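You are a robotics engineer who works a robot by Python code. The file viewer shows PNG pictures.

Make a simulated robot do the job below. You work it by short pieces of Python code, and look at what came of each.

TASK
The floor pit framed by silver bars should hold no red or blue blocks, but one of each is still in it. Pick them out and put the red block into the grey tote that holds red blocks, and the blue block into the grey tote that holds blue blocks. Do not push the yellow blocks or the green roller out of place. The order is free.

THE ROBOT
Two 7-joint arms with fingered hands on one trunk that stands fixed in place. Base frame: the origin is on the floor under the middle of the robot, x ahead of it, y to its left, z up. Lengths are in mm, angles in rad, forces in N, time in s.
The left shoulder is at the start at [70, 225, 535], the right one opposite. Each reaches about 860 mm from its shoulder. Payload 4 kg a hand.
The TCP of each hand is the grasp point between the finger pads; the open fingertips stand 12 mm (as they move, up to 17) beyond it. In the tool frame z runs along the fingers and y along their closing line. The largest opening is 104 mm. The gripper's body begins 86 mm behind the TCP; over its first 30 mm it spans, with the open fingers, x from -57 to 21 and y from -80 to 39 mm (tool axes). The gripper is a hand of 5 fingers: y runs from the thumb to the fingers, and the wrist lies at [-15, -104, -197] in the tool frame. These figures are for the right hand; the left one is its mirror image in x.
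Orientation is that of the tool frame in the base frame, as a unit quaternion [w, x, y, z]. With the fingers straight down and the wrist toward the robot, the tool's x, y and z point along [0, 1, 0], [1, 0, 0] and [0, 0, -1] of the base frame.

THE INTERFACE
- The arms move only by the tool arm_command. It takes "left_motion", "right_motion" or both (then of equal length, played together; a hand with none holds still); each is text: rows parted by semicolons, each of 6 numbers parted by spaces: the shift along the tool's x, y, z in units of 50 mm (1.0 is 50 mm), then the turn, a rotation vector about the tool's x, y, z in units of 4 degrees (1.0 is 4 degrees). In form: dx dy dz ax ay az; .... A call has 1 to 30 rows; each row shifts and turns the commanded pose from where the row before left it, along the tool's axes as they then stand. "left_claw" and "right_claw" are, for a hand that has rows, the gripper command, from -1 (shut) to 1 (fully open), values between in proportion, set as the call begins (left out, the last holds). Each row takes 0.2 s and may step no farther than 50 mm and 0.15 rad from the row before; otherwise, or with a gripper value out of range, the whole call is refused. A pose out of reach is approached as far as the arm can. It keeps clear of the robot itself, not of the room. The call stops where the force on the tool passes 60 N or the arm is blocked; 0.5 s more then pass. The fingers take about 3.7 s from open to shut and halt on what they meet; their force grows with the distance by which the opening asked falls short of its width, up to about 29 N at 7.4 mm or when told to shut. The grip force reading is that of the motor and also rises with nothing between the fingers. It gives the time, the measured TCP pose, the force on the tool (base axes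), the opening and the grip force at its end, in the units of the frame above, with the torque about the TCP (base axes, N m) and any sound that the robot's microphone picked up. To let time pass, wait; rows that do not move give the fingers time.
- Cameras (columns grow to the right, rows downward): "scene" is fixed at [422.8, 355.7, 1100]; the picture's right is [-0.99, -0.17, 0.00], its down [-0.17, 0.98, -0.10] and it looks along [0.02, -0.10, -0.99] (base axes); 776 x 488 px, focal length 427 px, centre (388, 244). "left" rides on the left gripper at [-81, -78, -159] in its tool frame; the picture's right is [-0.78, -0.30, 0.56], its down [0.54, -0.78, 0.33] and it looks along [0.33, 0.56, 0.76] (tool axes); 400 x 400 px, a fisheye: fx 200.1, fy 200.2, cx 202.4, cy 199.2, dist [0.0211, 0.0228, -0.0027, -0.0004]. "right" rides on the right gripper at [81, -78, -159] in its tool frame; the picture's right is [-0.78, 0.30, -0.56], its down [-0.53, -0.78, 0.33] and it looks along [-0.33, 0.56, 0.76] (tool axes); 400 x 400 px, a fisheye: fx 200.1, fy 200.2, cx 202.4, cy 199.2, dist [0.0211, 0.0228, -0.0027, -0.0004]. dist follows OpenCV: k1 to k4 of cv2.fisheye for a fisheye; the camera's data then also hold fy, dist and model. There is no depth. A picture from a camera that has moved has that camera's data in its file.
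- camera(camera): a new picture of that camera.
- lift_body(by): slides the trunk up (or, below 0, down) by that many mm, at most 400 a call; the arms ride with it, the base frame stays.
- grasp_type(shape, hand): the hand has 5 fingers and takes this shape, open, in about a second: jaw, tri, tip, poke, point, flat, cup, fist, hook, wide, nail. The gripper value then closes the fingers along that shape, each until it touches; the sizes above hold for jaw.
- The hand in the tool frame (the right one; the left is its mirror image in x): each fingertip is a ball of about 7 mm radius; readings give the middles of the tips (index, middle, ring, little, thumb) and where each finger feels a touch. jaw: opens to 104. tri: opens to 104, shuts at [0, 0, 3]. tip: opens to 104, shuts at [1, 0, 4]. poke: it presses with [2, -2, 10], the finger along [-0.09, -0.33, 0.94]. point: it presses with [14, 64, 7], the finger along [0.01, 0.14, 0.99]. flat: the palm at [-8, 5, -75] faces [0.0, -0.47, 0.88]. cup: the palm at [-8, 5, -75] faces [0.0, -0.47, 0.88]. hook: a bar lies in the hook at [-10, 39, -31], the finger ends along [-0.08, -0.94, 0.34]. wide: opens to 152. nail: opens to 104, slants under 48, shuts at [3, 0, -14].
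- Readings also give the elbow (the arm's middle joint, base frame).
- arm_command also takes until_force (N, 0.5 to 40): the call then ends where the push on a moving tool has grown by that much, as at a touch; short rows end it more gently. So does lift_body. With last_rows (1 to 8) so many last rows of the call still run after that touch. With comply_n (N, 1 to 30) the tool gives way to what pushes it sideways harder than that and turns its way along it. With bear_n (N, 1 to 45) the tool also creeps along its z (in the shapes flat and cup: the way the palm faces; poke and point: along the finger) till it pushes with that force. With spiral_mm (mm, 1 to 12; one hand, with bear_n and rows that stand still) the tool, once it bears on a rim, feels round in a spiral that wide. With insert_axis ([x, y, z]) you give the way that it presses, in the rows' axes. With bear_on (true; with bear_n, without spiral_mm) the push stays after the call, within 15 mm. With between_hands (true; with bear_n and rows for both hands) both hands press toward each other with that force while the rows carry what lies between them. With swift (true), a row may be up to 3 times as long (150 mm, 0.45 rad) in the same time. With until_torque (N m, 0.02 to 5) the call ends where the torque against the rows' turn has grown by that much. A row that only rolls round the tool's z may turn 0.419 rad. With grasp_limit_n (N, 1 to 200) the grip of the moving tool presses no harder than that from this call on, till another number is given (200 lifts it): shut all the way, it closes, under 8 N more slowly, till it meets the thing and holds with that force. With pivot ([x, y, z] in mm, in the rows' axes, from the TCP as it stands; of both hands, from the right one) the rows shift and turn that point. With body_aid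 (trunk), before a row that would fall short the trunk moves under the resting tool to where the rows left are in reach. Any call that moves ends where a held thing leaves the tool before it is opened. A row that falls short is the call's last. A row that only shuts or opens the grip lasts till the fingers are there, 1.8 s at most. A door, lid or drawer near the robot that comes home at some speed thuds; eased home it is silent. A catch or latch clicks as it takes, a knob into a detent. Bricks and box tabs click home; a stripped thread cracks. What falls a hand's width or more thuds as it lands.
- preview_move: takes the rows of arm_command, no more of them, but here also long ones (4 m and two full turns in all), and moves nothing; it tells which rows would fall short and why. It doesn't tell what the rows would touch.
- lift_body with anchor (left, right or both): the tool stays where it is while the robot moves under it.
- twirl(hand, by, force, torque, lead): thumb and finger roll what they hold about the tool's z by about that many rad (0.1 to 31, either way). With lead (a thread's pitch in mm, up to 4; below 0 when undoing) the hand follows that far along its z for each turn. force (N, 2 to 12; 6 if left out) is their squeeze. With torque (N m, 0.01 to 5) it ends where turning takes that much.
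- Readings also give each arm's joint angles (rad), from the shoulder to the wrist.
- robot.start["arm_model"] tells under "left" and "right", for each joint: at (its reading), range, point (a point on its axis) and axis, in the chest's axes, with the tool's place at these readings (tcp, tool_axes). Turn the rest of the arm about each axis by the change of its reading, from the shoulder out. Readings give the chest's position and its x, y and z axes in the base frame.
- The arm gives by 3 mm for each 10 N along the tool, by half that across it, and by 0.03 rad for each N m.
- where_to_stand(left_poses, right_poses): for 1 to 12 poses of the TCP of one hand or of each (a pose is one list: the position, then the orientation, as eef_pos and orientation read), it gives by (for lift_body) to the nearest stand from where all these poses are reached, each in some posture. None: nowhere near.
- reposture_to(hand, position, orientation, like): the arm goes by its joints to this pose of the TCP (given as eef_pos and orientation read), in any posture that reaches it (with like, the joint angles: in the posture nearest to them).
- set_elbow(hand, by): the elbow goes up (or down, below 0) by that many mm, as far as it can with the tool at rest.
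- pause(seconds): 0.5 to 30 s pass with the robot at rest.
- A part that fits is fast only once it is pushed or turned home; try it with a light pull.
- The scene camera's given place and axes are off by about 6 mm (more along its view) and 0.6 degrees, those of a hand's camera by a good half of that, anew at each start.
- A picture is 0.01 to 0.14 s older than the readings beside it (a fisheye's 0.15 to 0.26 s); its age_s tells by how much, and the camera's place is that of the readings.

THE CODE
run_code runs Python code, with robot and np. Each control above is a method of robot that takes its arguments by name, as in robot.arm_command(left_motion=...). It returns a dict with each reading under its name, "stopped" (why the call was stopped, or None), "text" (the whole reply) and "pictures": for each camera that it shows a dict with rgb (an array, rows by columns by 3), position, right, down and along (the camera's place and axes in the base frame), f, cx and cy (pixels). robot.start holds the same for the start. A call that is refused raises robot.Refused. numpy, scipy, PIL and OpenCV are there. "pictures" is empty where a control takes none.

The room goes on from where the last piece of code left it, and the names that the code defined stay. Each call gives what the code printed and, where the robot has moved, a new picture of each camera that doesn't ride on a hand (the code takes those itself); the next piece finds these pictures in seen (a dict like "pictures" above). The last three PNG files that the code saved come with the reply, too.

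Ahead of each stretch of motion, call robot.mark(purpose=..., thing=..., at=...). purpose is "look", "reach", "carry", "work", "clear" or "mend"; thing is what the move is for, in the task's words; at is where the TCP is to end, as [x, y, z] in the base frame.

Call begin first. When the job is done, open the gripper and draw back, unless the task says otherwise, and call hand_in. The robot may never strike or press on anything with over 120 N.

Request:
begin()

```text
The code runs in /workdir/runs/start0.
time: 0.0
left_eef_pos: [327.3, 452.5, 381.2]
left_orientation: [0.0, 0.707, 0.707, 0.0]
left_contact_force: [-0.6, 0.0, -0.4]
left_torque: [0.0, 0.0, -0.01]
left_gripper_width: 103.5
left_gripper_force: 0.1
left_shape: jaw
left_fingertips: [[-6.0, 57.4, 2.8], [10.7, 59.1, 3.6], [27.4, 59.9, -0.4], [42.7, 56.3, -18.4], [-0.5, -58.9, 2.3]]
left_joint angles: [-0.494, 0.946, 1.119, 2.327, 1.326, -1.672, 0.175]
left_elbow: [-7.6, 503.1, 375.0]
right_eef_pos: [580.7, 57.3, 358.6]
right_orientation: [0.001, 0.707, 0.707, 0.001]
right_contact_force: [-0.5, -0.2, 0.0]
right_torque: [-0.05, -0.04, 0.01]
right_gripper_width: 103.7
right_gripper_force: 0.0
right_shape: jaw
right_fingertips: [[6.5, 57.5, 2.8], [-11.6, 58.8, 4.3], [-27.2, 57.9, 0.5], [-43.2, 56.3, -19.7], [0.4, -58.9, 1.9]]
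right_joint angles: [1.768, 0.15, -1.751, 1.541, -2.021, 1.332, -1.655]
right_elbow: [396.9, -256.7, 596.1]
trunk travel left (down, up): [-30.0, 910.0]
chest position: [0.5, 0.5, 535.3]
chest axes: [[1.0, 0.0, -0.0001], [0.0, 1.0, -0.0002], [0.0001, 0.0002, 1.0]]
at 0 s; pictures: scene
```

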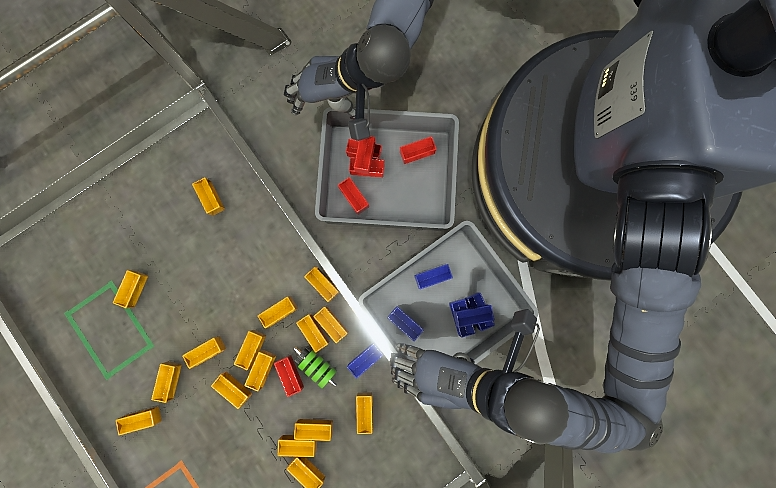

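```python
from PIL import Image
import cv2
print(robot.start.keys())
print(robot.start['arm_model'])
P={}
for c in ['scene','left','right']:
    r=robot.camera(camera=c)
    p=r['pictures'][c]; P[c]=p
    print(c,{k:v for k,v in p.items() if k!='rgb'})
im=Image.fromarray(P['scene']['rgb'])
im.crop((220,250,460,488)).resize((1200,1190),Image.BICUBIC).save('a.png')
Image.fromarray(P['left']['rgb']).resize((1000,1000),Image.BICUBIC).save('l.png')
Image.fromarray(P['right']['rgb']).resize((1000,1000),Image.BICUBIC).save('r.png')
```

```text
dict_keys(['stopped', 'text', 'time', 'left_eef_pos', 'left_orientation', 'left_contact_force', 'left_torque', 'left_gripper_width', 'left_gripper_force', 'left_shape', 'left_fingertips', 'left_joint angles', 'left_elbow', 'right_eef_pos', 'right_orientation', 'right_contact_force', 'right_torque', 'right_gripper_width', 'right_gripper_force', 'right_shape', 'right_fingertips', 'right_joint angles', 'right_elbow', 'trunk travel left (down, up)', 'chest position', 'chest axes', 'pictures', 'arm_model'])
{'left': {'at': [-0.49463, 0.94649, 1.11928, 2.32635, 1.32715, -1.67115, 0.17506], 'range': [[-1.15192, 2.96706], [-0.40143, 2.56563], [-2.56563, 2.56563], [0.03491, 2.51327], [-2.86234, 2.86234], [-2.00713, 2.00713], [-3.00197, 3.00197]], 'point': [[69.9, 154.9, 0.1], [69.9, 224.9, 0.1], [42.5, 305.2, -50.8], [-7.0, 503.2, -160.9], [70.6, 505.0, -96.0], [222.8, 468.4, 45.2], [255.9, 468.4, 1.3]], 'axis': [[0.0, -1.0, -0.0002], [0.8802, 0.0001, -0.4746], [0.2774, -0.8115, 0.5144], [0.624, -0.2549, -0.7387], [-0.722, 0.1736, -0.6698], [-0.1396, -0.9846, -0.1048], [-0.6019, 0.0004, 0.7986]], 'slides': [False, False, False, False, False, False, False], 'tcp': [327.2, 453.3, -152.0], 'tool_axes': [[0.0006, 1.0, 0.0], [1.0, -0.0006, 0.0001], [0.0001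, 0.0, -1.0]]}, 'right': {'at': [1.76784, 0.15027, -1.75074, 1.5413, -2.02039, 1.33116, -1.6544], 'range': [[-1.15192, 2.96706], [-0.40143, 2.56563], [-2.56563, 2.56563], [0.03491, 2.51327], [-2.86234, 2.86234], [-2.00713, 2.00713], [-3.00197, 3.00197]], 'point': [[69.9, -155.1, 0.0], [69.9, -225.1, 0.0], [165.9, -239.9, 19.2], [393.5, -255.0, 61.0], [433.4, -162.6, 51.0], [477.2, 41.5, 21.4], [510.3, 41.5, -22.5]], 'axis': [[0.0, -1.0, -0.0002], [0.1959, 0.0002, -0.9806], [0.9696, -0.1497, 0.1937], [-0.1665, 0.1767, 0.9701], [0.2079, 0.968, -0.1406], [-0.7958, 0.0838, -0.5998], [0.6019, -0.0001, -0.7986]], 'slides': [False, False, False, False, False, False, False], 'tcp': [581.7, 56.5, -175.9], 'tool_axes': [[0.0003, 1.0, 0.0002], [1.0, -0.0003, 0.0001], [0.0001, 0.0002, -1.0]]}}
scene {'position': array([ 422.8,  355.7, 1100. ]), 'right': array([-0.9855, -0.1695,  0.    ]), 'down': array([-0.1687,  0.9805, -0.1004]), 'along': array([ 0.017 , -0.099 , -0.9949]), 'f': 426.6, 'cx': 388.0, 'cy': 244.0, 'age_s': 0.025}
left {'position': array([247.9, 373.7, 539.7]), 'right': array([-0.2962, -0.7766, -0.5561]), 'down': array([-0.7765,  0.5347, -0.3332]), 'along': array([ 0.5561,  0.3332, -0.7614]), 'f': 200.1, 'cx': 202.4, 'cy': 199.2, 'fy': 200.2, 'dist': array([ 0.0211,  0.0228, -0.0027, -0.0004]), 'model': 'fisheye', 'age_s': 0.189}
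right {'position': array([502.4, 138.1, 516.2]), 'right': array([ 0.296 , -0.776 ,  0.5569]), 'down': array([-0.777 , -0.5348, -0.332 ]), 'along': array([ 0.5555, -0.3345, -0.7612]), 'f': 200.1, 'cx': 202.4, 'cy': 199.2, 'fy': 200.2, 'dist': array([ 0.0211,  0.0228, -0.0027, -0.0004]), 'model': 'fisheye', 'age_s': 0.206}
at 0 s; pictures: a.png, l.png, r.png
```

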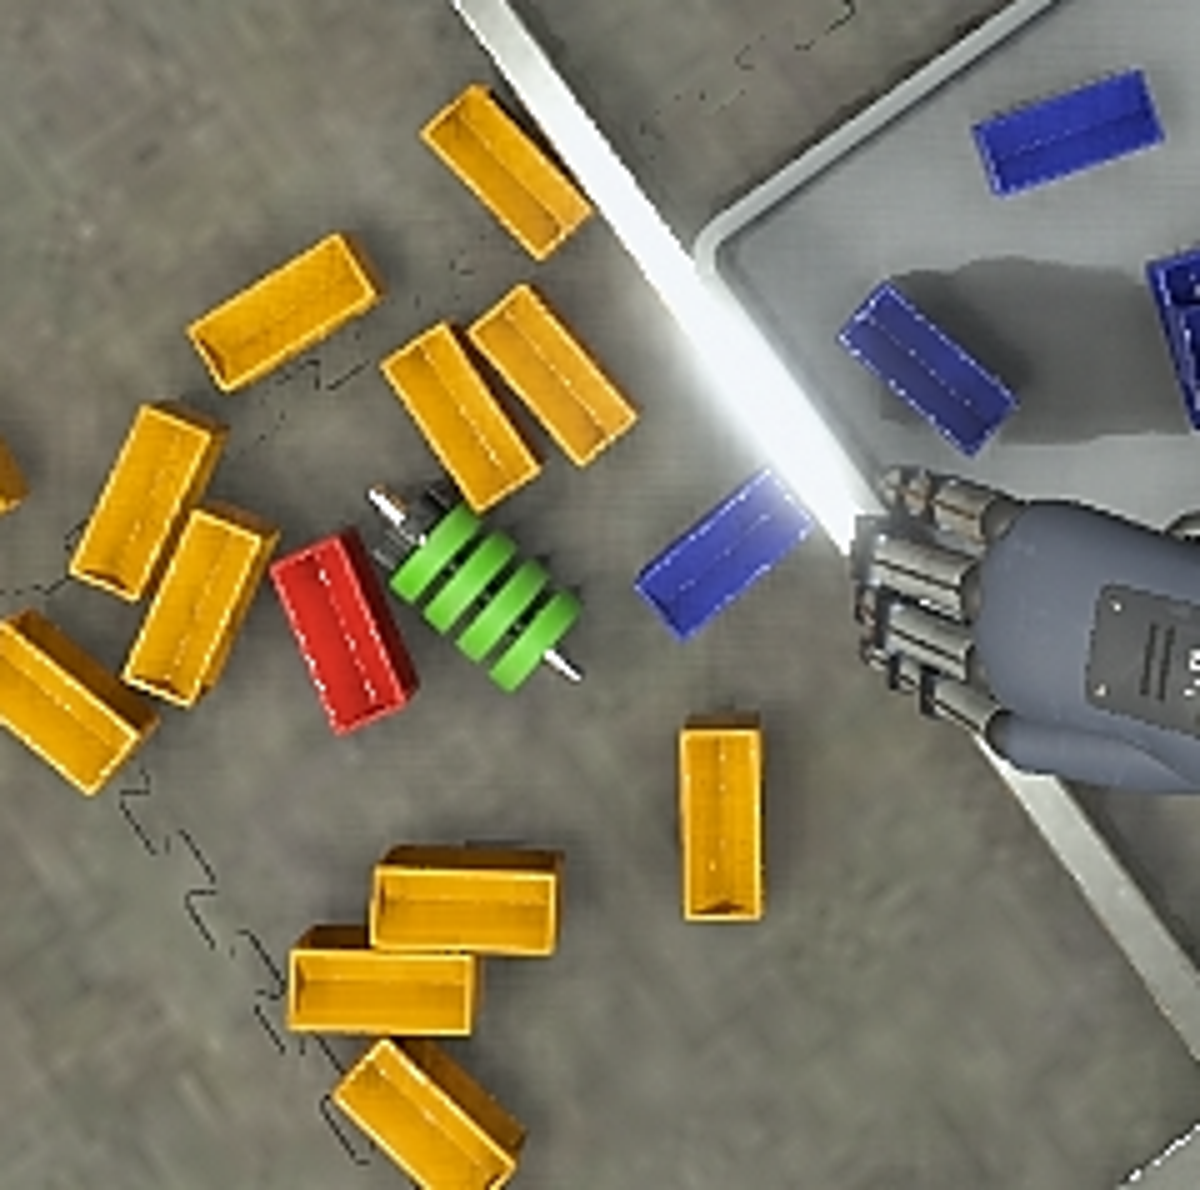

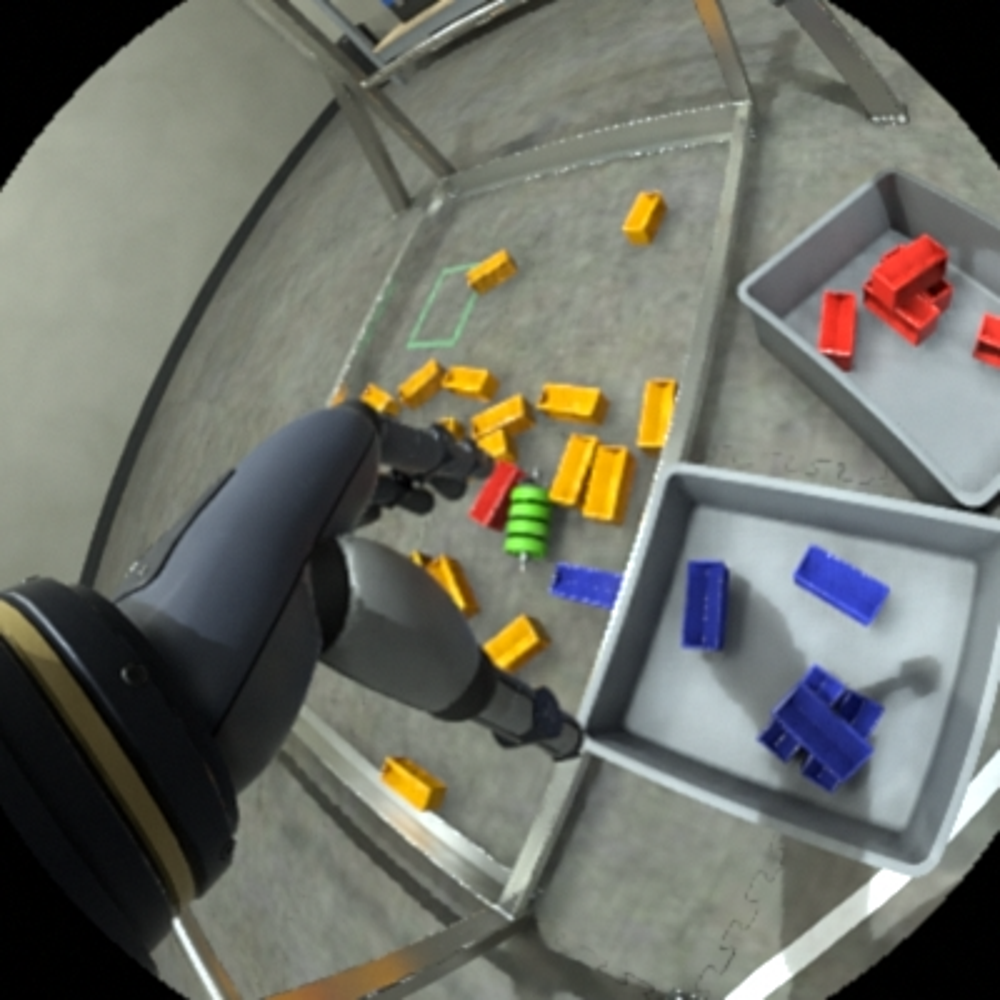

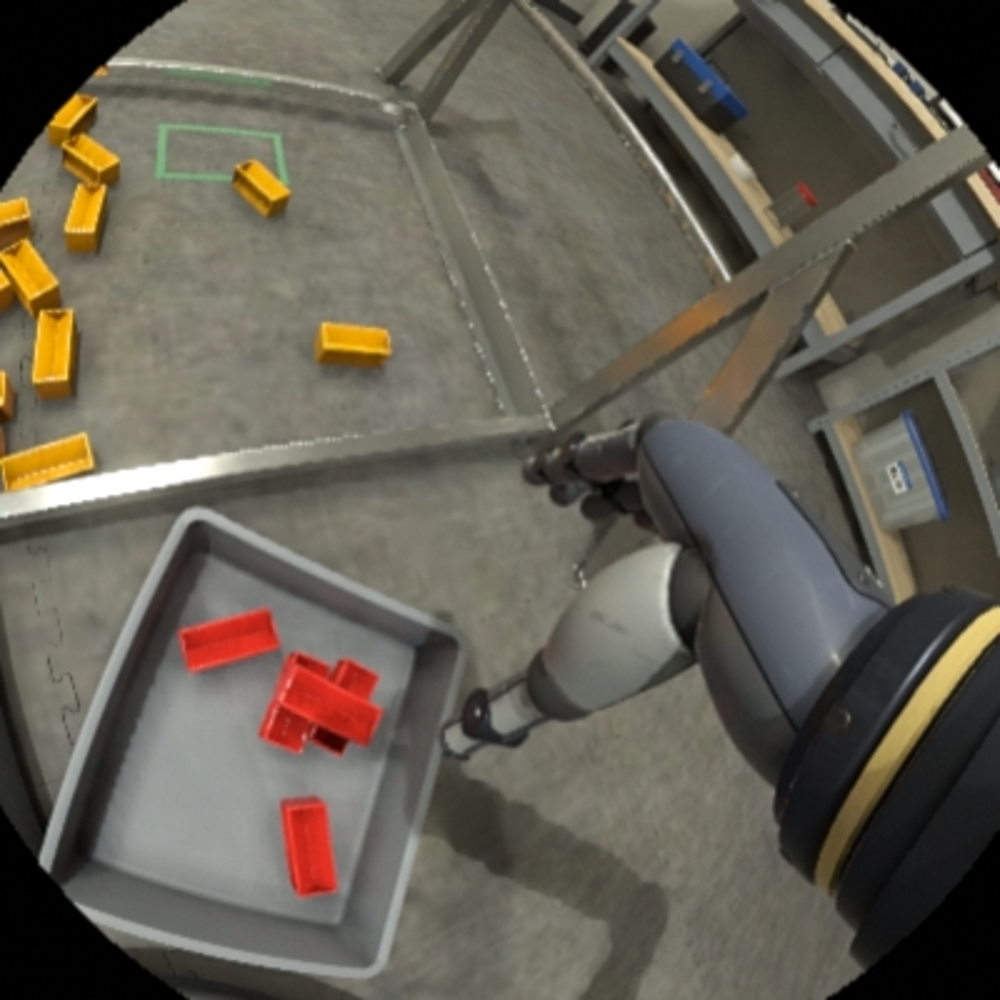

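```python
from scipy.spatial.transform import Rotation as Rot
from PIL import ImageDraw
def ray(p,u,v):
    if p.get('model')=='fisheye':
        K=np.array([[p['f'],0,p['cx']],[0,p['fy'],p['cy']],[0,0,1]])
        x=(u-p['cx'])/p['f']; y=(v-p['cy'])/p['fy']; td=np.hypot(x,y); th=td; k=p['dist']
        for _ in range(30):
            th-= (th*(1+k[0]*th**2+k[1]*th**4+k[2]*th**6+k[3]*th**8)-td)/(1+3*k[0]*th**2+5*k[1]*th**4+7*k[2]*th**6+9*k[3]*th**8)
        d=np.array([x/td*np.sin(th),y/td*np.sin(th),np.cos(th)])
    else:
        d=np.array([(u-p['cx'])/p['f'],(v-p['cy'])/p['f'],1])
    d=d[0]*p['right']+d[1]*p['down']+d[2]*p['along']
    return d/np.linalg.norm(d)
def proj(p,X):
    d=np.array(X,float)-p['position']; x,y,z=d@p['right'],d@p['down'],d@p['along']
    if p.get('model')=='fisheye':
        r=np.hypot(x,y); th=np.arctan2(r,z); k=p['dist']
        td=th*(1+k[0]*th**2+k[1]*th**4+k[2]*th**6+k[3]*th**8)
        return np.array([p['cx']+p['f']*td*x/r,p['cy']+p['fy']*td*y/r])
    return np.array([p['cx']+p['f']*x/z,p['cy']+p['f']*y/z])
def onz(p,u,v,z):
    d=ray(p,u,v); return p['position']+d*(z-p['position'][2])/d[2]
def tri(obs):
    A=np.zeros((3,3));b=np.zeros(3)
    for p,u,v in obs:
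        d=ray(p,u,v);M=np.eye(3)-np.outer(d,d);A+=M;b+=M@p['position']
    X=np.linalg.solve(A,b)
    return X,[np.linalg.norm(np.cross(X-p['position'],ray(p,u,v))) for p,u,v in obs]
def zoom(p,box,s,name,pts=None,lines=None,step=10):
    x0,y0,x1,y1=box
    im=Image.fromarray(p['rgb']).crop(box).resize(((x1-x0)*s,(y1-y0)*s),Image.BICUBIC)
    d=ImageDraw.Draw(im)
    T=lambda q:((q[0]+.5-x0)*s,(q[1]+.5-y0)*s)
    for x in range((x0//step+1)*step,x1,step):
        X=T((x,0))[0]; d.line([(X,0),(X,8)],fill='white'); d.text((X+2,8),str(x),fill='white')
    for y in range((y0//step+1)*step,y1,step):
        Y=T((0,y))[1]; d.line([(0,Y),(8,Y)],fill='white'); d.text((10,Y-5),str(y),fill='white')
    for X in (pts if pts is not None else []):
        a=T(proj(p,X)); d.ellipse([a[0]-3,a[1]-3,a[0]+3,a[1]+3],outline='cyan')
    for L in (lines or []):
        A,B=np.array(L[0],float),np.array(L[1],float)
        d.line([T(proj(p,A+(B-A)*t)) for t in np.linspace(0,1,8)],fill=L[2] if len(L)>2 else 'cyan')
    im.save(name)
np.set_printoptions(precision=1,suppress=True)
zoom(P['scene'],(235,305,395,415),8,'a.png')
zoom(P['left'],(170,150,280,260),10,'l.png')
S,L,R=P['scene'],P['left'],P['right']
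f=lambda a:(a[0]/2.5-.5,a[1]/2.5-.5)
print('blue tote corner',tri([(S,360,299),(L,*f((668,465)))]))
print('red tote corner',tri([(S,316,219),(L,*f((740,290))),(R,*f((192,508)))]))
print('pit corner',tri([(S,203,86),(L,*f((745,103))),(R,*f((548,425)))]))
print('yellow',tri([(S,206.5,195),(L,*f((642,213))),(R,*f((355,338)))]))
```

```text
blue tote corner (array([481.1, 391.9, 120. ]), [np.float64(1.297574774304196), np.float64(1.2975747743043322)])
red tote corner (array([618. , 217.8, 104.8]), [np.float64(9.179707064373002), np.float64(4.917804342491744), np.float64(4.781188483642284)])
pit corner (array([957., -63.,  86.]), [np.float64(7.511040314438011), np.float64(2.9415896395199588), np.float64(6.308004745619753)])
yellow (array([912.5, 200.2,  48.2]), [np.float64(6.48409622888968), np.float64(2.2494058845900233), np.float64(5.263010280986139)])
at 0 s; pictures: a.png, l.png
```

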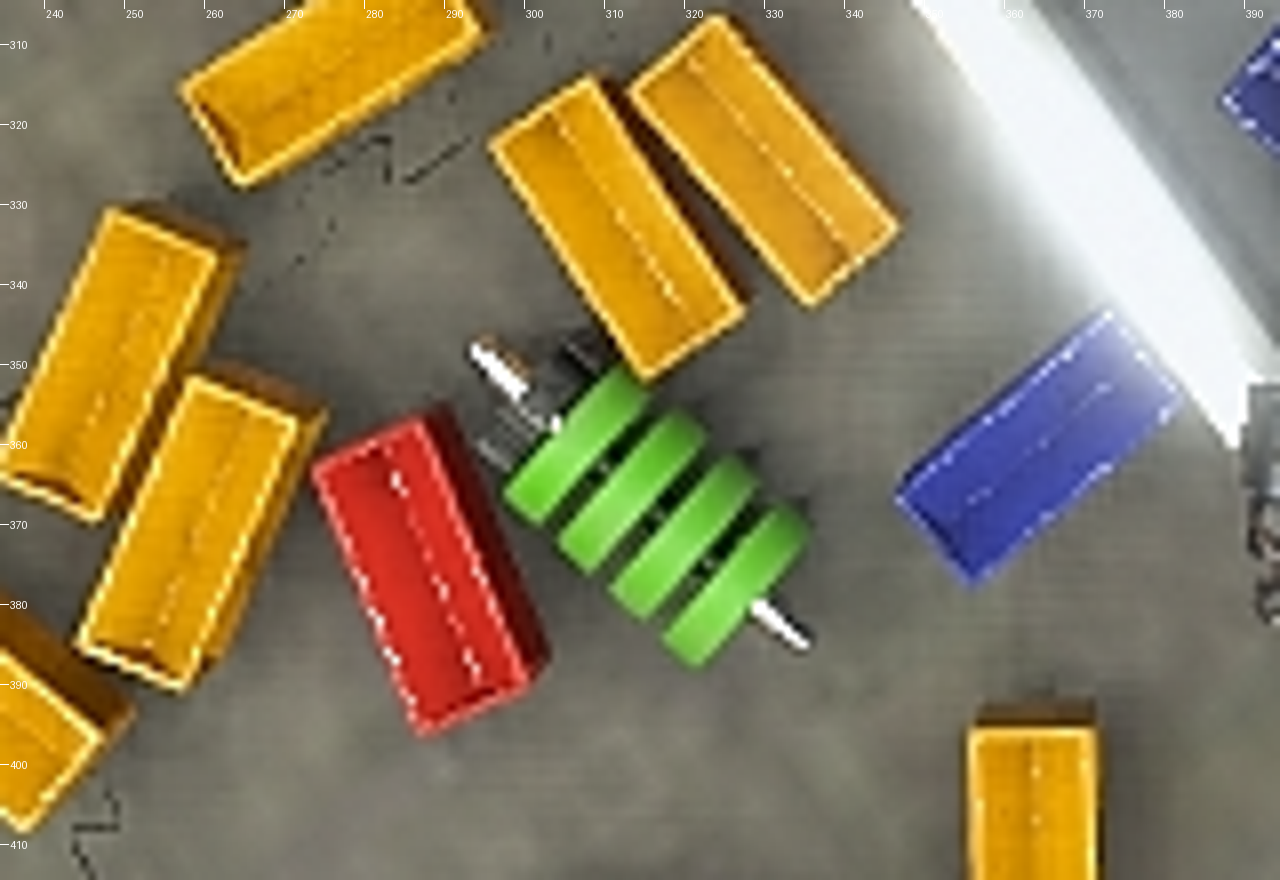

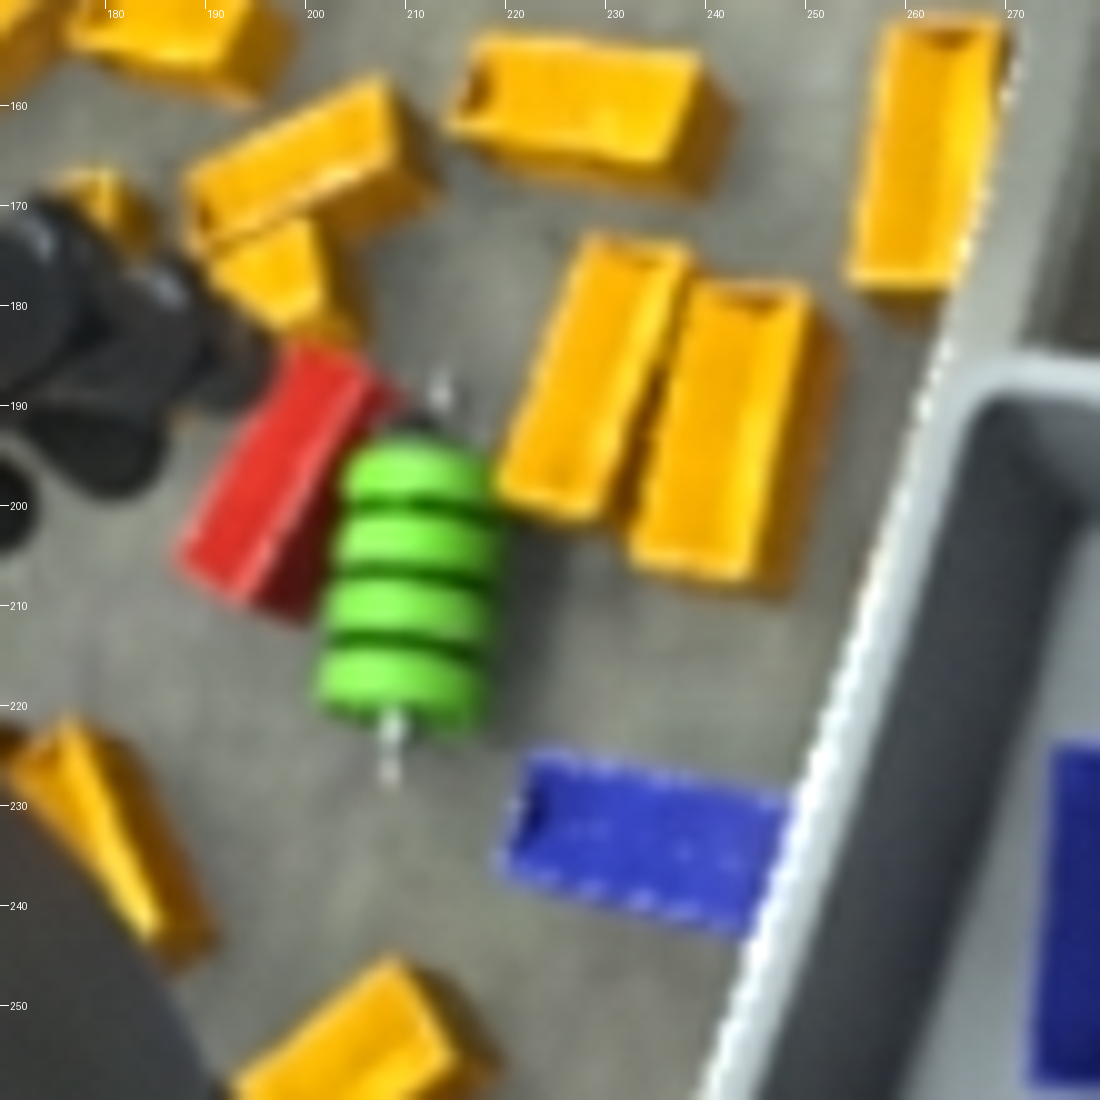

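```python
zs=lambda a:(a[0]/8+234.5,a[1]/8+304.5)
zl=lambda a:(a[0]/10+169.5,a[1]/10+149.5)
pairs={'r1':((312,466),(298,338)),'r2':((420,417),(362,368)),'r3':((530,685),(238,605)),'r4':((422,738),(173,565)),
'b1':((895,497),(530,748)),'b4':((972,587),(497,870)),
'B1':((489,148),(590,235)),'B2':((592,77),(692,245)),'B3':((746,312),(595,520)),'B4':((645,381),(495,503)),
'C1':((626,93),(695,285)),'C2':((716,16),(808,287)),'C3':((902,230),(748,582)),'C4':((810,307),(630,565)),
'ax1':((475,345),(442,372)),'ax2':((808,647),(390,783))}
for k,(a,b) in pairs.items():
    X,e=tri([(S,*zs(a)),(L,*zl(b))]); print(k,X,round(e[0],1),onz(S,*zs(a),38),onz(L,*zl(b),38))
blocks={'red':[(312,466),(420,417),(530,685),(422,738)],'blue':[(895,497),(1112,310),(1186,398),(972,587)],
'A':[(190,373),(302,420),(186,693),(75,645)],'B':[(489,148),(592,77),(746,312),(645,381)],'C':[(626,93),(716,16),(902,230),(810,307)]}
for k,c in blocks.items():
    Q=np.array([onz(S,*zs(a),45) for a in c]); print(k,Q.mean(0),[round(np.linalg.norm(Q[i]-Q[i-1]),1) for i in range(4)])
zoom(S,(295,90,555,380),4,'a.png',step=20)
```

```text
r1 [663.  577.9  54.9] 2.1 [666.3 583.5  38. ] [677.9 582.8  38. ]
r2 [632.7 558.   60.1] 1.3 [636.8 563.6  38. ] [650.6 565.2  38. ]
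r3 [586.5 630.2  55.3] 1.2 [588.7 635.9  38. ] [598.9 638.1  38. ]
r4 [615.8 650.4  53.5] 2.0 [617.9 656.6  38. ] [628.2 657.2  38. ]
b1 [489.6 557.9  52.9] 1.9 [489.9 562.5  38. ] [497.6 561.7  38. ]
b4 [462.1 580.5  52.9] 1.2 [462.1 584.8  38. ] [469.1 585.6  38. ]
B1 [628.9 475.5  53.3] 3.4 [631.5 480.7  38. ] [641.2 475.3  38. ]
B2 [601.6 449.   56. ] 3.5 [604.4 454.2  38. ] [614.9 448.1  38. ]
B3 [543.6 512.6  50. ] 1.5 [544.6 515.9  38. ] [551.2 514.5  38. ]
B4 [570.2 539.1  46.9] 0.8 [571.2 541.5  38. ] [576.2 541.4  38. ]
C1 [591.  453.4  53.1] 2.3 [593.2 457.2  38. ] [601.8 453.4  38. ]
C2 [568.3 425.4  52.5] 3.1 [570.2 429.4  38. ] [577.9 423.7  38. ]
C3 [501.9 481.1  45.4] 1.6 [502.1 483.6  38. ] [505.9 481.   38. ]
C4 [524.8 508.4  49.7] 1.0 [525.6 511.1  38. ] [531.6 510.6  38. ]
ax1 [622.7 537.4  47.3] 0.6 [624.4 539.7  38. ] [630.  539.9  38. ]
ax2 [508.3 607.3  44.1] 2.0 [507.9 610.6  38. ] [512.2 608.2  38. ]
red [626.1 608.2  45. ] [np.float64(87.1), np.float64(35.4), np.float64(86.2), np.float64(35.6)]
blue [448.4 539.3  45. ] [np.float64(35.4), np.float64(85.7), np.float64(34.5), np.float64(85.2)]
A [697.6 607.5  45. ] [np.float64(86.4), np.float64(37.0), np.float64(86.6), np.float64(36.6)]
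B [586.8 497.1  45. ] [np.float64(85.0), np.float64(37.7), np.float64(85.4), np.float64(36.6)]
C [546.9 469.6  45. ] [np.float64(85.9), np.float64(35.8), np.float64(86.5), np.float64(36.0)]
at 0 s; pictures: a.png
```

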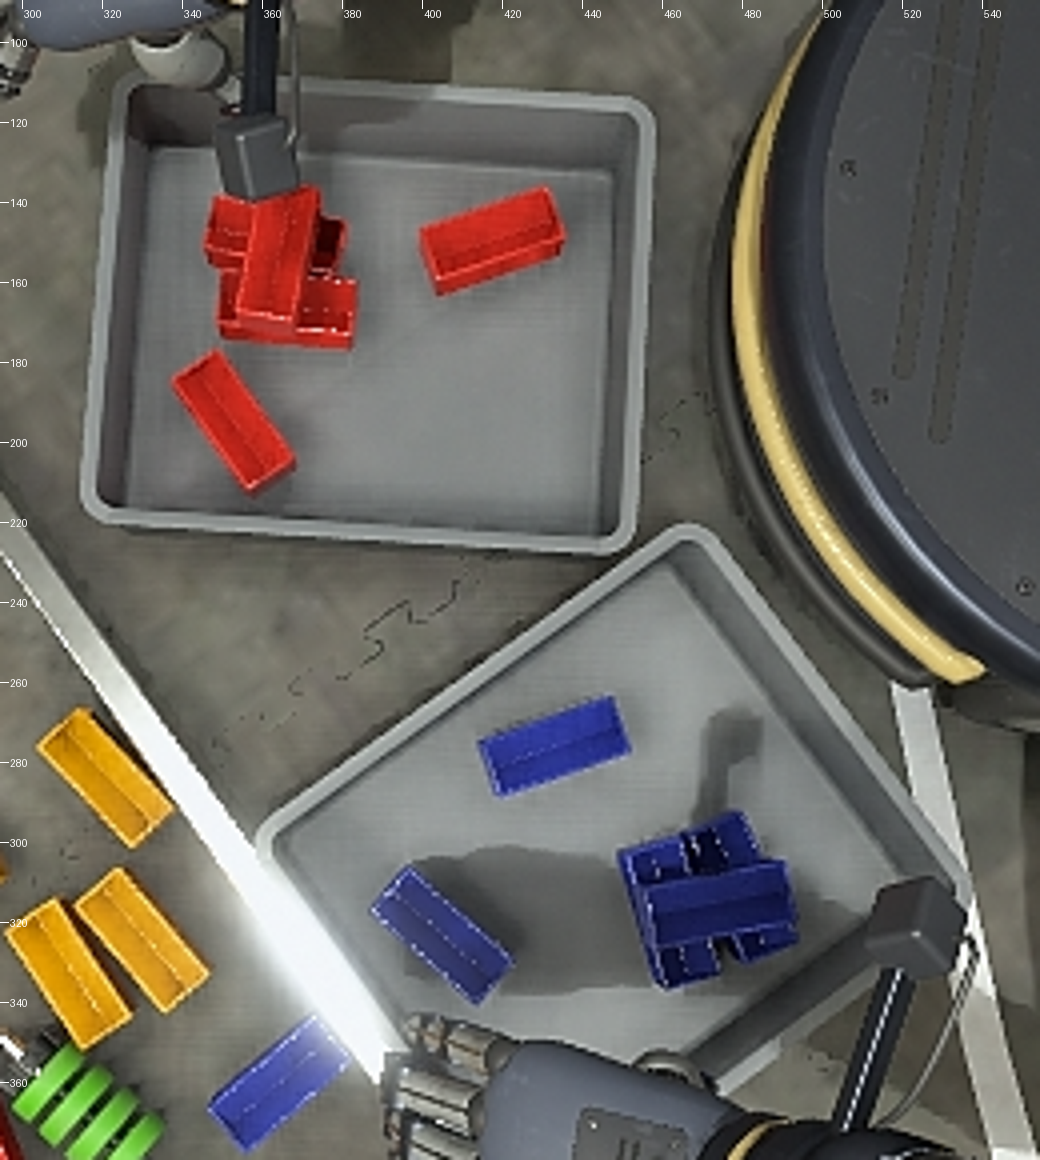

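```python
zoom(S,(55,165,305,445),4,'a.png',step=20)
zoom(R,(0,25,170,215),6,'r.png',step=20)
zoom(L,(135,60,285,190),7,'l.png',step=20)
```

```text
at 0 s; pictures: a.png, r.png, l.png
```

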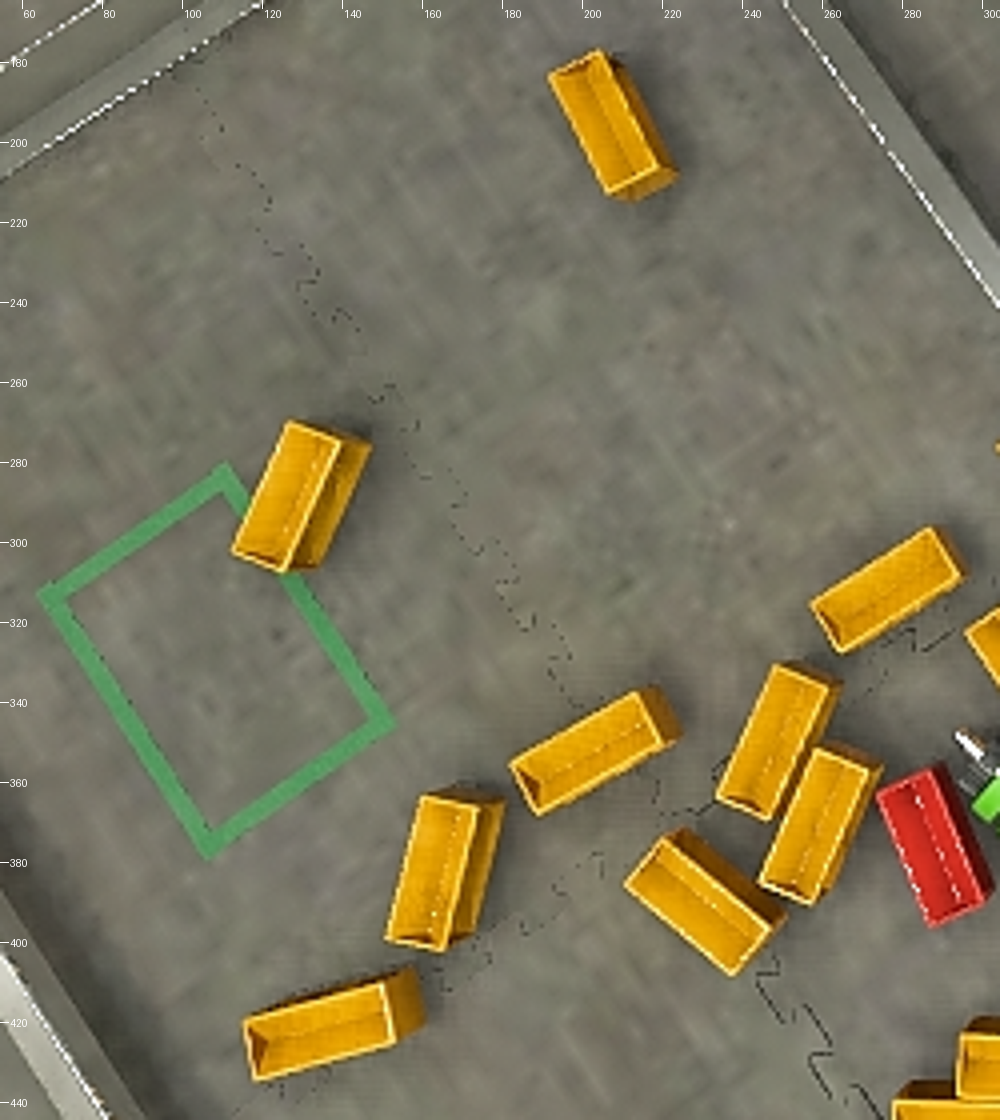

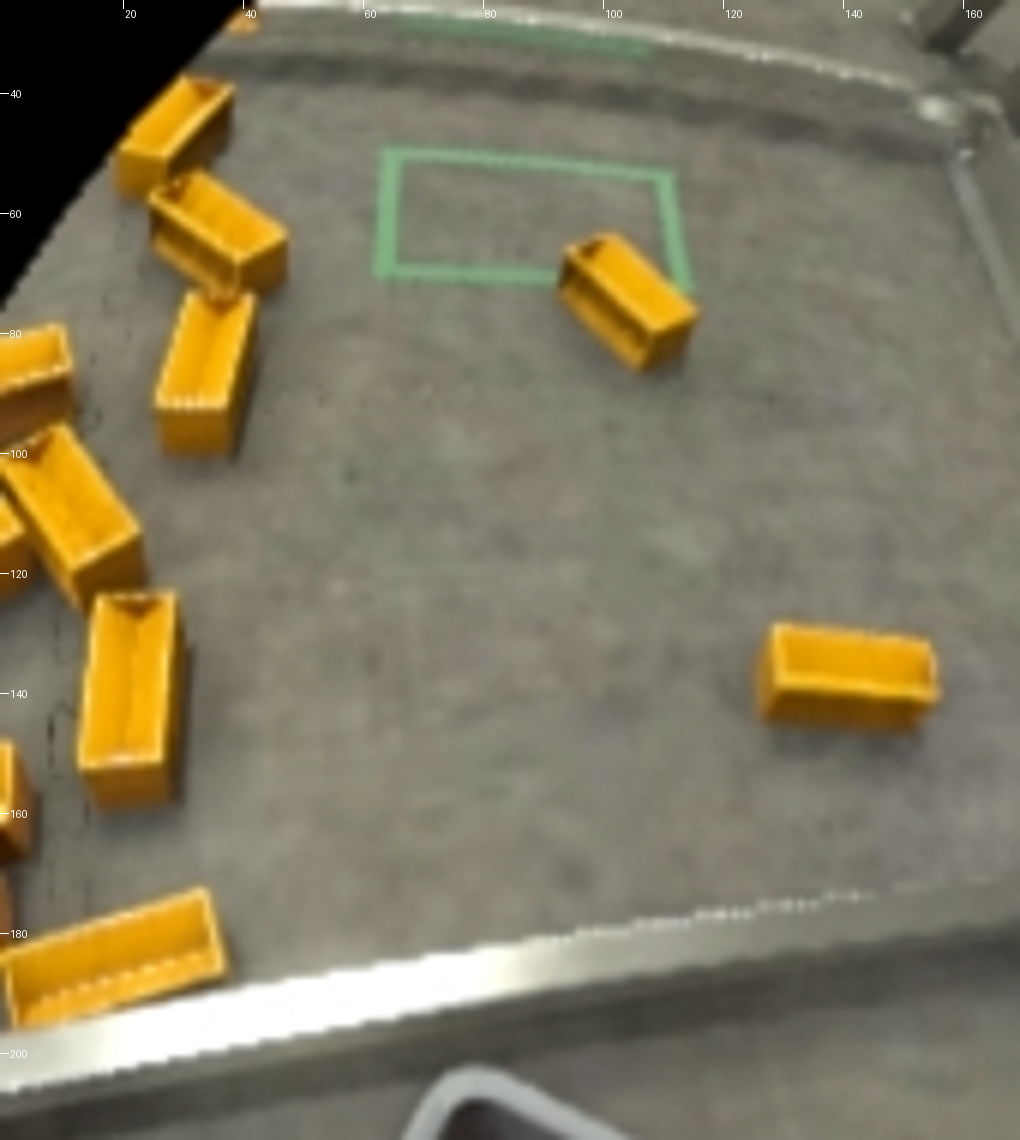

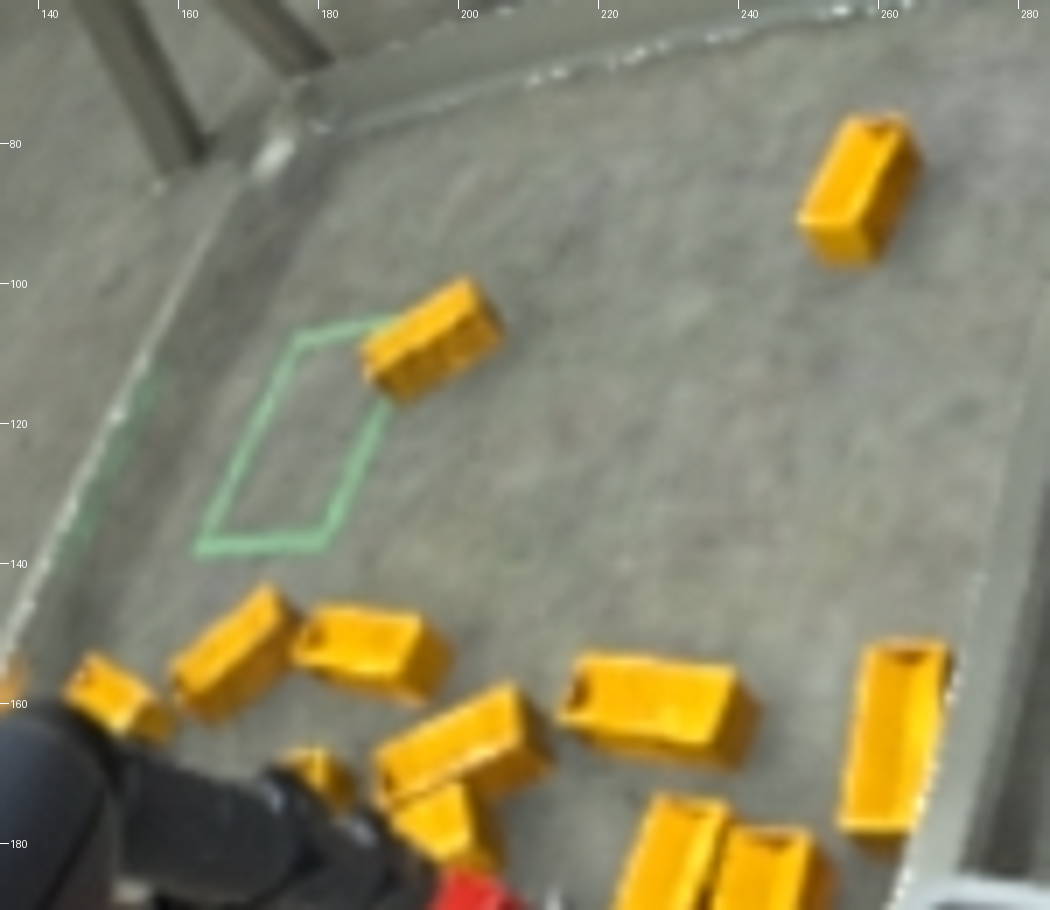

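```python
from scipy.optimize import least_squares
Z=lambda x0,y0,s:(lambda a:(a[0]/s+x0-.5,a[1]/s+y0-.5))
s2=Z(55,165,4); r2=Z(0,25,6); l2=Z(135,60,7); s3=Z(295,90,4)
CAM={'S':(S,'S'),'L':(L,'L'),'R':(R,'R')}
feat={}
def add(n,kind,**o): feat.setdefault(n,[kind,{}])[1].update(o)
for k,(a,b) in pairs.items(): add(k,'free' if k.startswith('ax') else 'top',S=zs(a),L=zl(b))
add('G1','floor',S=s2((52,598)),R=r2((665,178)),L=l2((298,340)))
add('G2','floor',S=s2((211,845)),R=r2((391,154)),L=l2((203,546)))
add('G3','floor',S=s2((383,721)),R=r2((385,271)),L=l2((322,541)))
for i,(a,b,c) in enumerate(zip([(548,75),(602,50),(661,168),(608,196)],[(930,640),(938,697),(775,685),(773,625)],[(851,118),(905,115),(853,222),(799,220)])): add('E%d'%i,'top',S=s2(a),R=r2(b),L=l2(c))
for i,(a,b,c) in enumerate(zip([(810,604),(931,528),(962,575),(840,653)],[(175,593),(166,765),(78,767),(95,595)],[(580,653),(737,668),(708,745),(558,722)])): add('F%d'%i,'top',S=s2(a),R=r2(b),L=l2(c))
add('H0','top',S=s3((37,746)),R=r2((208,889)),L=l2((868,643)))
add('H1','top',S=s3((82,708)),R=r2((227,975)),L=l2((948,641)))
add('H3','top',S=s3((133,848)),L=l2((840,832)))
def corr(p,d):
    q=dict(p); M=np.array([p['right'],p['down'],p['along']]).T
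    q['position']=p['position']+M@d[:3]; M2=M@Rot.from_rotvec(d[3:]/1000).as_matrix()
    q['right'],q['down'],q['along']=M2.T; return q
def BA(floor0=None):
    names=list(feat); X0=np.array([tri([(CAM[c][0],*uv) for c,uv in feat[n][1].items()])[0] for n in names])
    sig={'S':np.array([4,4,7,7,7,7.]),'L':np.array([2,2,3,4,4,4.]),'R':np.array([2,2,3,4,4,4.])}
    def un(x): return {'S':x[0:6],'L':x[6:12],'R':x[12:18]},x[18],x[19],x[20:].reshape(-1,3)
    def res(x):
        D,zf,zt,X=un(x); C={k:corr(p,D[m]) for k,(p,m) in CAM.items()}; r=[D[k]/sig[k] for k in D]
        for n,Xi in zip(names,X):
            kind,o=feat[n]
            for c,uv in o.items(): r.append((proj(C[c],Xi)-uv)/.5)
            if kind=='top': r.append([(Xi[2]-zt)/.5])
            if kind=='floor': r.append([(Xi[2]-zf)/.5])
        if floor0 is not None: r.append([(zf-floor0)/.5])
        return np.concatenate(r)
    s=least_squares(res,np.r_[np.zeros(18),0,40,X0.ravel()],loss='soft_l1',f_scale=2)
    D,zf,zt,X=un(s.x); cov=np.linalg.inv(s.jac.T@s.jac)
    print('cost',round(s.cost,1),D,'floor',round(zf,1),'top',round(zt,1),'sd',np.sqrt(np.diag(cov))[18:20])
    return D,zf,zt,dict(zip(names,X))
for fl in (None,0):
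    D,zf,zt,X=BA(fl)
    print({k:X[k] for k in ['r1','r2','r3','r4','b1','b4','ax1','ax2']})
```

```text
cost 22.4 {'S': array([  2.3,  -1.5, -12.4,   3.5,   0.3,   6.8]), 'L': array([ 1.7, -0.4,  4. , -5. ,  1.6,  1.6]), 'R': array([-0.5, -0.9, -3.6, -0.7, -2.5, -0.1])} floor 8.8 top 42.6 sd [8.3 6.7]
{'r1': array([668.4, 579.2,  42.6]), 'r2': array([639.2, 560. ,  42.7]), 'r3': array([590.7, 632.7,  42.6]), 'r4': array([620.1, 652.9,  42.6]), 'b1': array([491.2, 559. ,  42.6]), 'b4': array([463.3, 581.9,  42.6]), 'ax1': array([626.9, 537.6,  35.8]), 'ax2': array([510. , 608.9,  34.9])}
cost 22.9 {'S': array([  2.5,  -1.8, -16.8,   3.2,  -0.7,   6.7]), 'L': array([ 1.7,  0.2,  4.2, -6.9,  2.2,  1.7]), 'R': array([-0.3, -1.1, -1.6, -1.5, -1.2, -0.5])} floor 0.0 top 36.0 sd [0.5 2.4]
{'r1': array([671.6, 582.3,  36. ]), 'r2': array([642.1, 562.8,  36. ]), 'r3': array([593.1, 636.3,  36. ]), 'r4': array([622.8, 656.7,  36. ]), 'b1': array([492.6, 561.8,  36. ]), 'b4': array([464.4, 585. ,  36. ]), 'ax1': array([629.7, 540.2,  29.1]), 'ax2': array([511.5, 612.2,  28.2])}
at 0 s; pictures: none, as the robot has not moved
```

```python
Sc=corr(S,D['S']); Lc=corr(L,D['L']); Rc=corr(R,D['R'])
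BL={}
for k,c in blocks.items():
    Q=np.array([onz(Sc,*zs(a),37) for a in c]); BL[k]=Q
    e=[Q[1]-Q[0]+Q[2]-Q[3],Q[3]-Q[0]+Q[2]-Q[1]]; e=max(e,key=np.linalg.norm)
    print(k,Q.mean(0),[round(float(np.linalg.norm(Q[i]-Q[i-1])),1) for i in range(4)],np.degrees(np.arctan2(e[1],e[0])))
def ori(yaw,pitch=0,roll=0):
    # yaw: heading of tool y; pitch>0: fingers lean outward (toward +y); roll about tool y
    R0=np.array([[0,1,0],[1,0,0],[0,0,-1.]]).T
    return Rot.from_euler('z',yaw,degrees=True)*Rot.from_matrix(R0)*Rot.from_euler('y',roll,degrees=True)*Rot.from_euler('x',-pitch,degrees=True)
def q_(r): x=r.as_quat(); return [float(x[3]),*map(float,x[:3])]
def r_(q): return Rot.from_quat([q[1],q[2],q[3],q[0]])
def pose(r): return np.array(r['left_eef_pos'],float),r_(r['left_orientation'])
def rows(p0,R0,poses):
    out=[]
    for p,Rr in poses:
        d=R0.inv().apply(np.array(p,float)-p0)/50; a=np.degrees((R0.inv()*Rr).as_rotvec())/4
        out.append(' '.join('%.4f'%v for v in [*d,*a])); p0,R0=np.array(p,float),Rr
    return '; '.join(out)
last=robot.start
print('red tote rim',[onz(Sc,*s3(a),105) for a in [(118,72),(657,100),(632,556),(80,520)]])
print('blue tote rim',[onz(Sc,*s3(a),105) for a in [(250,838),(695,515),(978,895)]],onz(Lc,*f((578,745)),105))
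print('free red',onz(Sc,*s3((450,410)),20),'free blue',onz(Sc,*s3((570,990)),20),onz(Sc,*s3((740,720)),20))
p0,R0=pose(last)
print(robot.preview_move(left_motion=rows(p0,R0,[([452,545,150],ori(-41)),([452,545,22],ori(-41)),([452,545,170],ori(-41)),([300,470,170],ori(-41)),([300,470,28],ori(-41))]))['text'])
for pt in (0,8,15):
    print(pt,robot.preview_move(left_motion=rows(p0,R0,[([620,630,150],ori(33,pt)),([620,630,22],ori(33,pt)),([620,630,170],ori(33,pt)),([400,140,170],ori(0)),([400,140,28],ori(0))]))['text'])
    print(robot.where_to_stand(left_poses=[[620,630,22]+q_(ori(33,pt))])['text'])
```

```text
red [632.  609.1  37. ] [89.1, 36.2, 88.2, 36.4] 123.27899270674165
blue [449.7 539.7  37. ] [36.2, 87.7, 35.3, 87.1] -130.01539097049317
A [705.3 607.9  37. ] [88.3, 37.9, 88.6, 37.5] 77.42434236178784
B [591.2 495.7  37. ] [87.0, 38.6, 87.4, 37.5] 134.06340948970131
C [550.2 467.7  37. ] [87.9, 36.6, 88.5, 36.9] 141.08881101895338
red tote rim [array([649.9, -57. , 105. ]), array([319.2, -93.2, 105. ]), array([292.6, 189.5, 105. ]), array([622.5, 221.8, 105. ])]
blue tote rim [array([489.6, 391.7, 105. ]), array([259. , 158.8, 105. ]), array([ 63. , 354.8, 105. ])] [286.2 584.2 105. ]
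free red [413.6  99.5  20. ] free blue [279.7 455.7  20. ] [197.8 269.4  20. ]
every row is in reach
left fingertips at the last pose, as now bent (base frame): [[340.0, 428.0, 26.0], [352.0, 440.0, 25.0], [364.0, 453.0, 29.0], [371.0, 466.0, 48.0], [256.0, 510.0, 27.0]]
0 left hand would fall short: row 2 (row 2: the arm is stretched; short by 42.0 mm and 0.0 rad; another posture of the arm reaches the last pose; with body_aid the robot looks for a place from which the rows are in reach)
left fingertips at the last pose, as now bent (base frame): [[458.0, 135.0, 26.0], [459.0, 152.0, 25.0], [460.0, 169.0, 29.0], [457.0, 184.0, 48.0], [341.0, 141.0, 27.0]]
by: None
8 left hand would fall short: row 2 (row 2: the arm is stretched; short by 8.0 mm and 0.0 rad; another posture of the arm reaches the last pose; with body_aid the robot looks for a place from which the rows are in reach)
left fingertips at the last pose, as now bent (base frame): [[458.0, 135.0, 26.0], [459.0, 152.0, 25.0], [460.0, 169.0, 29.0], [457.0, 184.0, 48.0], [341.0, 141.0, 27.0]]
by: None
15 every row is in reach
left fingertips at the last pose, as now bent (base frame): [[458.0, 135.0, 26.0], [459.0, 152.0, 25.0], [460.0, 169.0, 29.0], [457.0, 184.0, 48.0], [341.0, 141.0, 27.0]]
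by: None
at 0 s; pictures: scene
```

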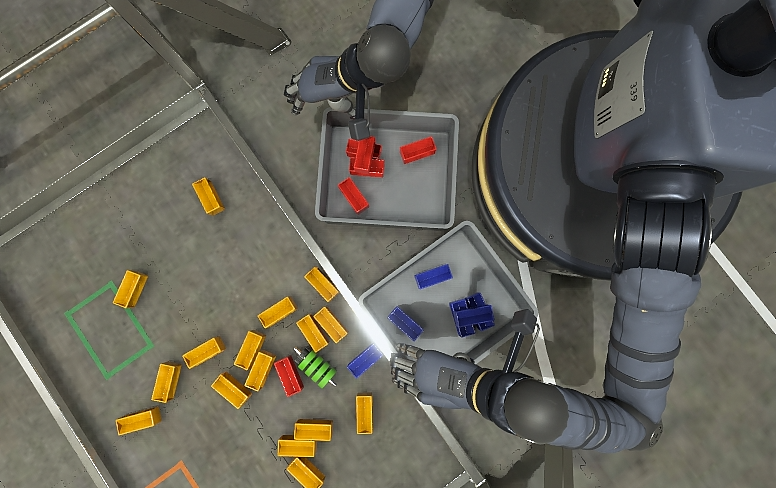

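```python
from scipy.spatial.transform import Slerp
def path(p0,R0,wps,step=35,blend=40,astep=0.11):
    # wps: [(pos,Rot)], rounded corners, eased ends
    Pn=[np.array(p0,float)]+[np.array(w[0],float) for w in wps]; Rs=[R0]+[w[1] for w in wps]
    seg=[max(np.linalg.norm(Pn[i+1]-Pn[i]),(Rs[i].inv()*Rs[i+1]).magnitude()*step/astep,1e-3) for i in range(len(wps))]
    s=np.r_[0,np.cumsum(seg)]; sl=Slerp(s,Rot.concatenate(Rs)); Pn=np.array(Pn)
    lin=lambda t:np.array([np.interp(t,s,Pn[:,k]) for k in range(3)])
    def pos(t):
        b=min(blend,t,s[-1]-t); return np.mean([lin(t+u) for u in np.linspace(-b,b,21)],0)
    n=int(np.ceil(s[-1]/step+1)); w=np.ones(n); w[0]=.5; w[-1]=.5
    T=np.minimum(np.cumsum(w)/w.sum()*s[-1],s[-1])
    return [(pos(t),sl(t)) for t in T]
def show(r):
    for k in ['stopped','time','left_eef_pos','left_orientation','left_contact_force','left_gripper_width','left_gripper_force','left_fingertips','left_joint angles','left_elbow','chest position']: print(k,r.get(k))
    for k in r:
        if k not in robot.start: print(k,r[k])
def go(wps,opening=None,step=35,blend=40,**kw):
    global last
    p0,R0=pose(last); m=rows(p0,R0,path(p0,R0,wps,step,blend))
    pv=robot.preview_move(left_motion=m)['text']
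    if not pv.startswith('every row'): print(pv); return None
    if opening is not None: kw['left_claw']=opening/52-1
    last=robot.arm_command(left_motion=m,**kw); show(last); return last
def cam(c='left'): return robot.camera(camera=c)['pictures'][c]
robot.mark(purpose='reach',thing='blue block',at=[448,538,24])
last=robot.lift_body(by=-30); show(last)
go([([448,538,190],ori(-40)),([448,538,110],ori(-40))],opening=60)
L1=cam()
zoom(L1,(100,100,350,350),4,'l.png',step=20,lines=[(BL[k][i],BL[k][i-1]) for k in BL for i in range(4)])
```

```text
stopped None
time 1.1
left_eef_pos [327.8, 453.4, 352.7]
left_orientation [0.0, 0.707, 0.707, 0.0]
left_contact_force [0.1, -0.2, -0.2]
left_gripper_width 103.5
left_gripper_force 0.1
left_fingertips [[-6.0, 57.4, 2.8], [10.7, 59.1, 3.6], [27.4, 59.9, -0.4], [42.7, 56.3, -18.4], [-0.5, -58.9, 2.3]]
left_joint angles [-0.492, 0.944, 1.117, 2.325, 1.325, -1.672, 0.173]
left_elbow [-10.1, 499.8, 343.6]
chest position [1.2, -0.8, 505.7]
stopped None
time 3.5
left_eef_pos [447.9, 536.5, 107.5]
left_orientation [0.001, 0.906, 0.423, 0.0]
left_contact_force [-0.6, 0.1, 0.3]
left_gripper_width 60.0
left_gripper_force 0.0
left_fingertips [[-6.4, 37.1, 3.4], [10.8, 36.8, 4.1], [27.0, 37.0, 0.6], [42.5, 39.4, -11.8], [0.3, -37.8, 2.9]]
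left_joint angles [-0.007, 1.019, 0.124, 1.285, 1.588, -1.197, -1.133]
left_elbow [88.6, 505.2, 335.8]
chest position [-0.7, -0.8, 504.0]
left joints allow a turn about the tool's z of [1.92, -4.538]
at 3 s; pictures: scene, l.png
```

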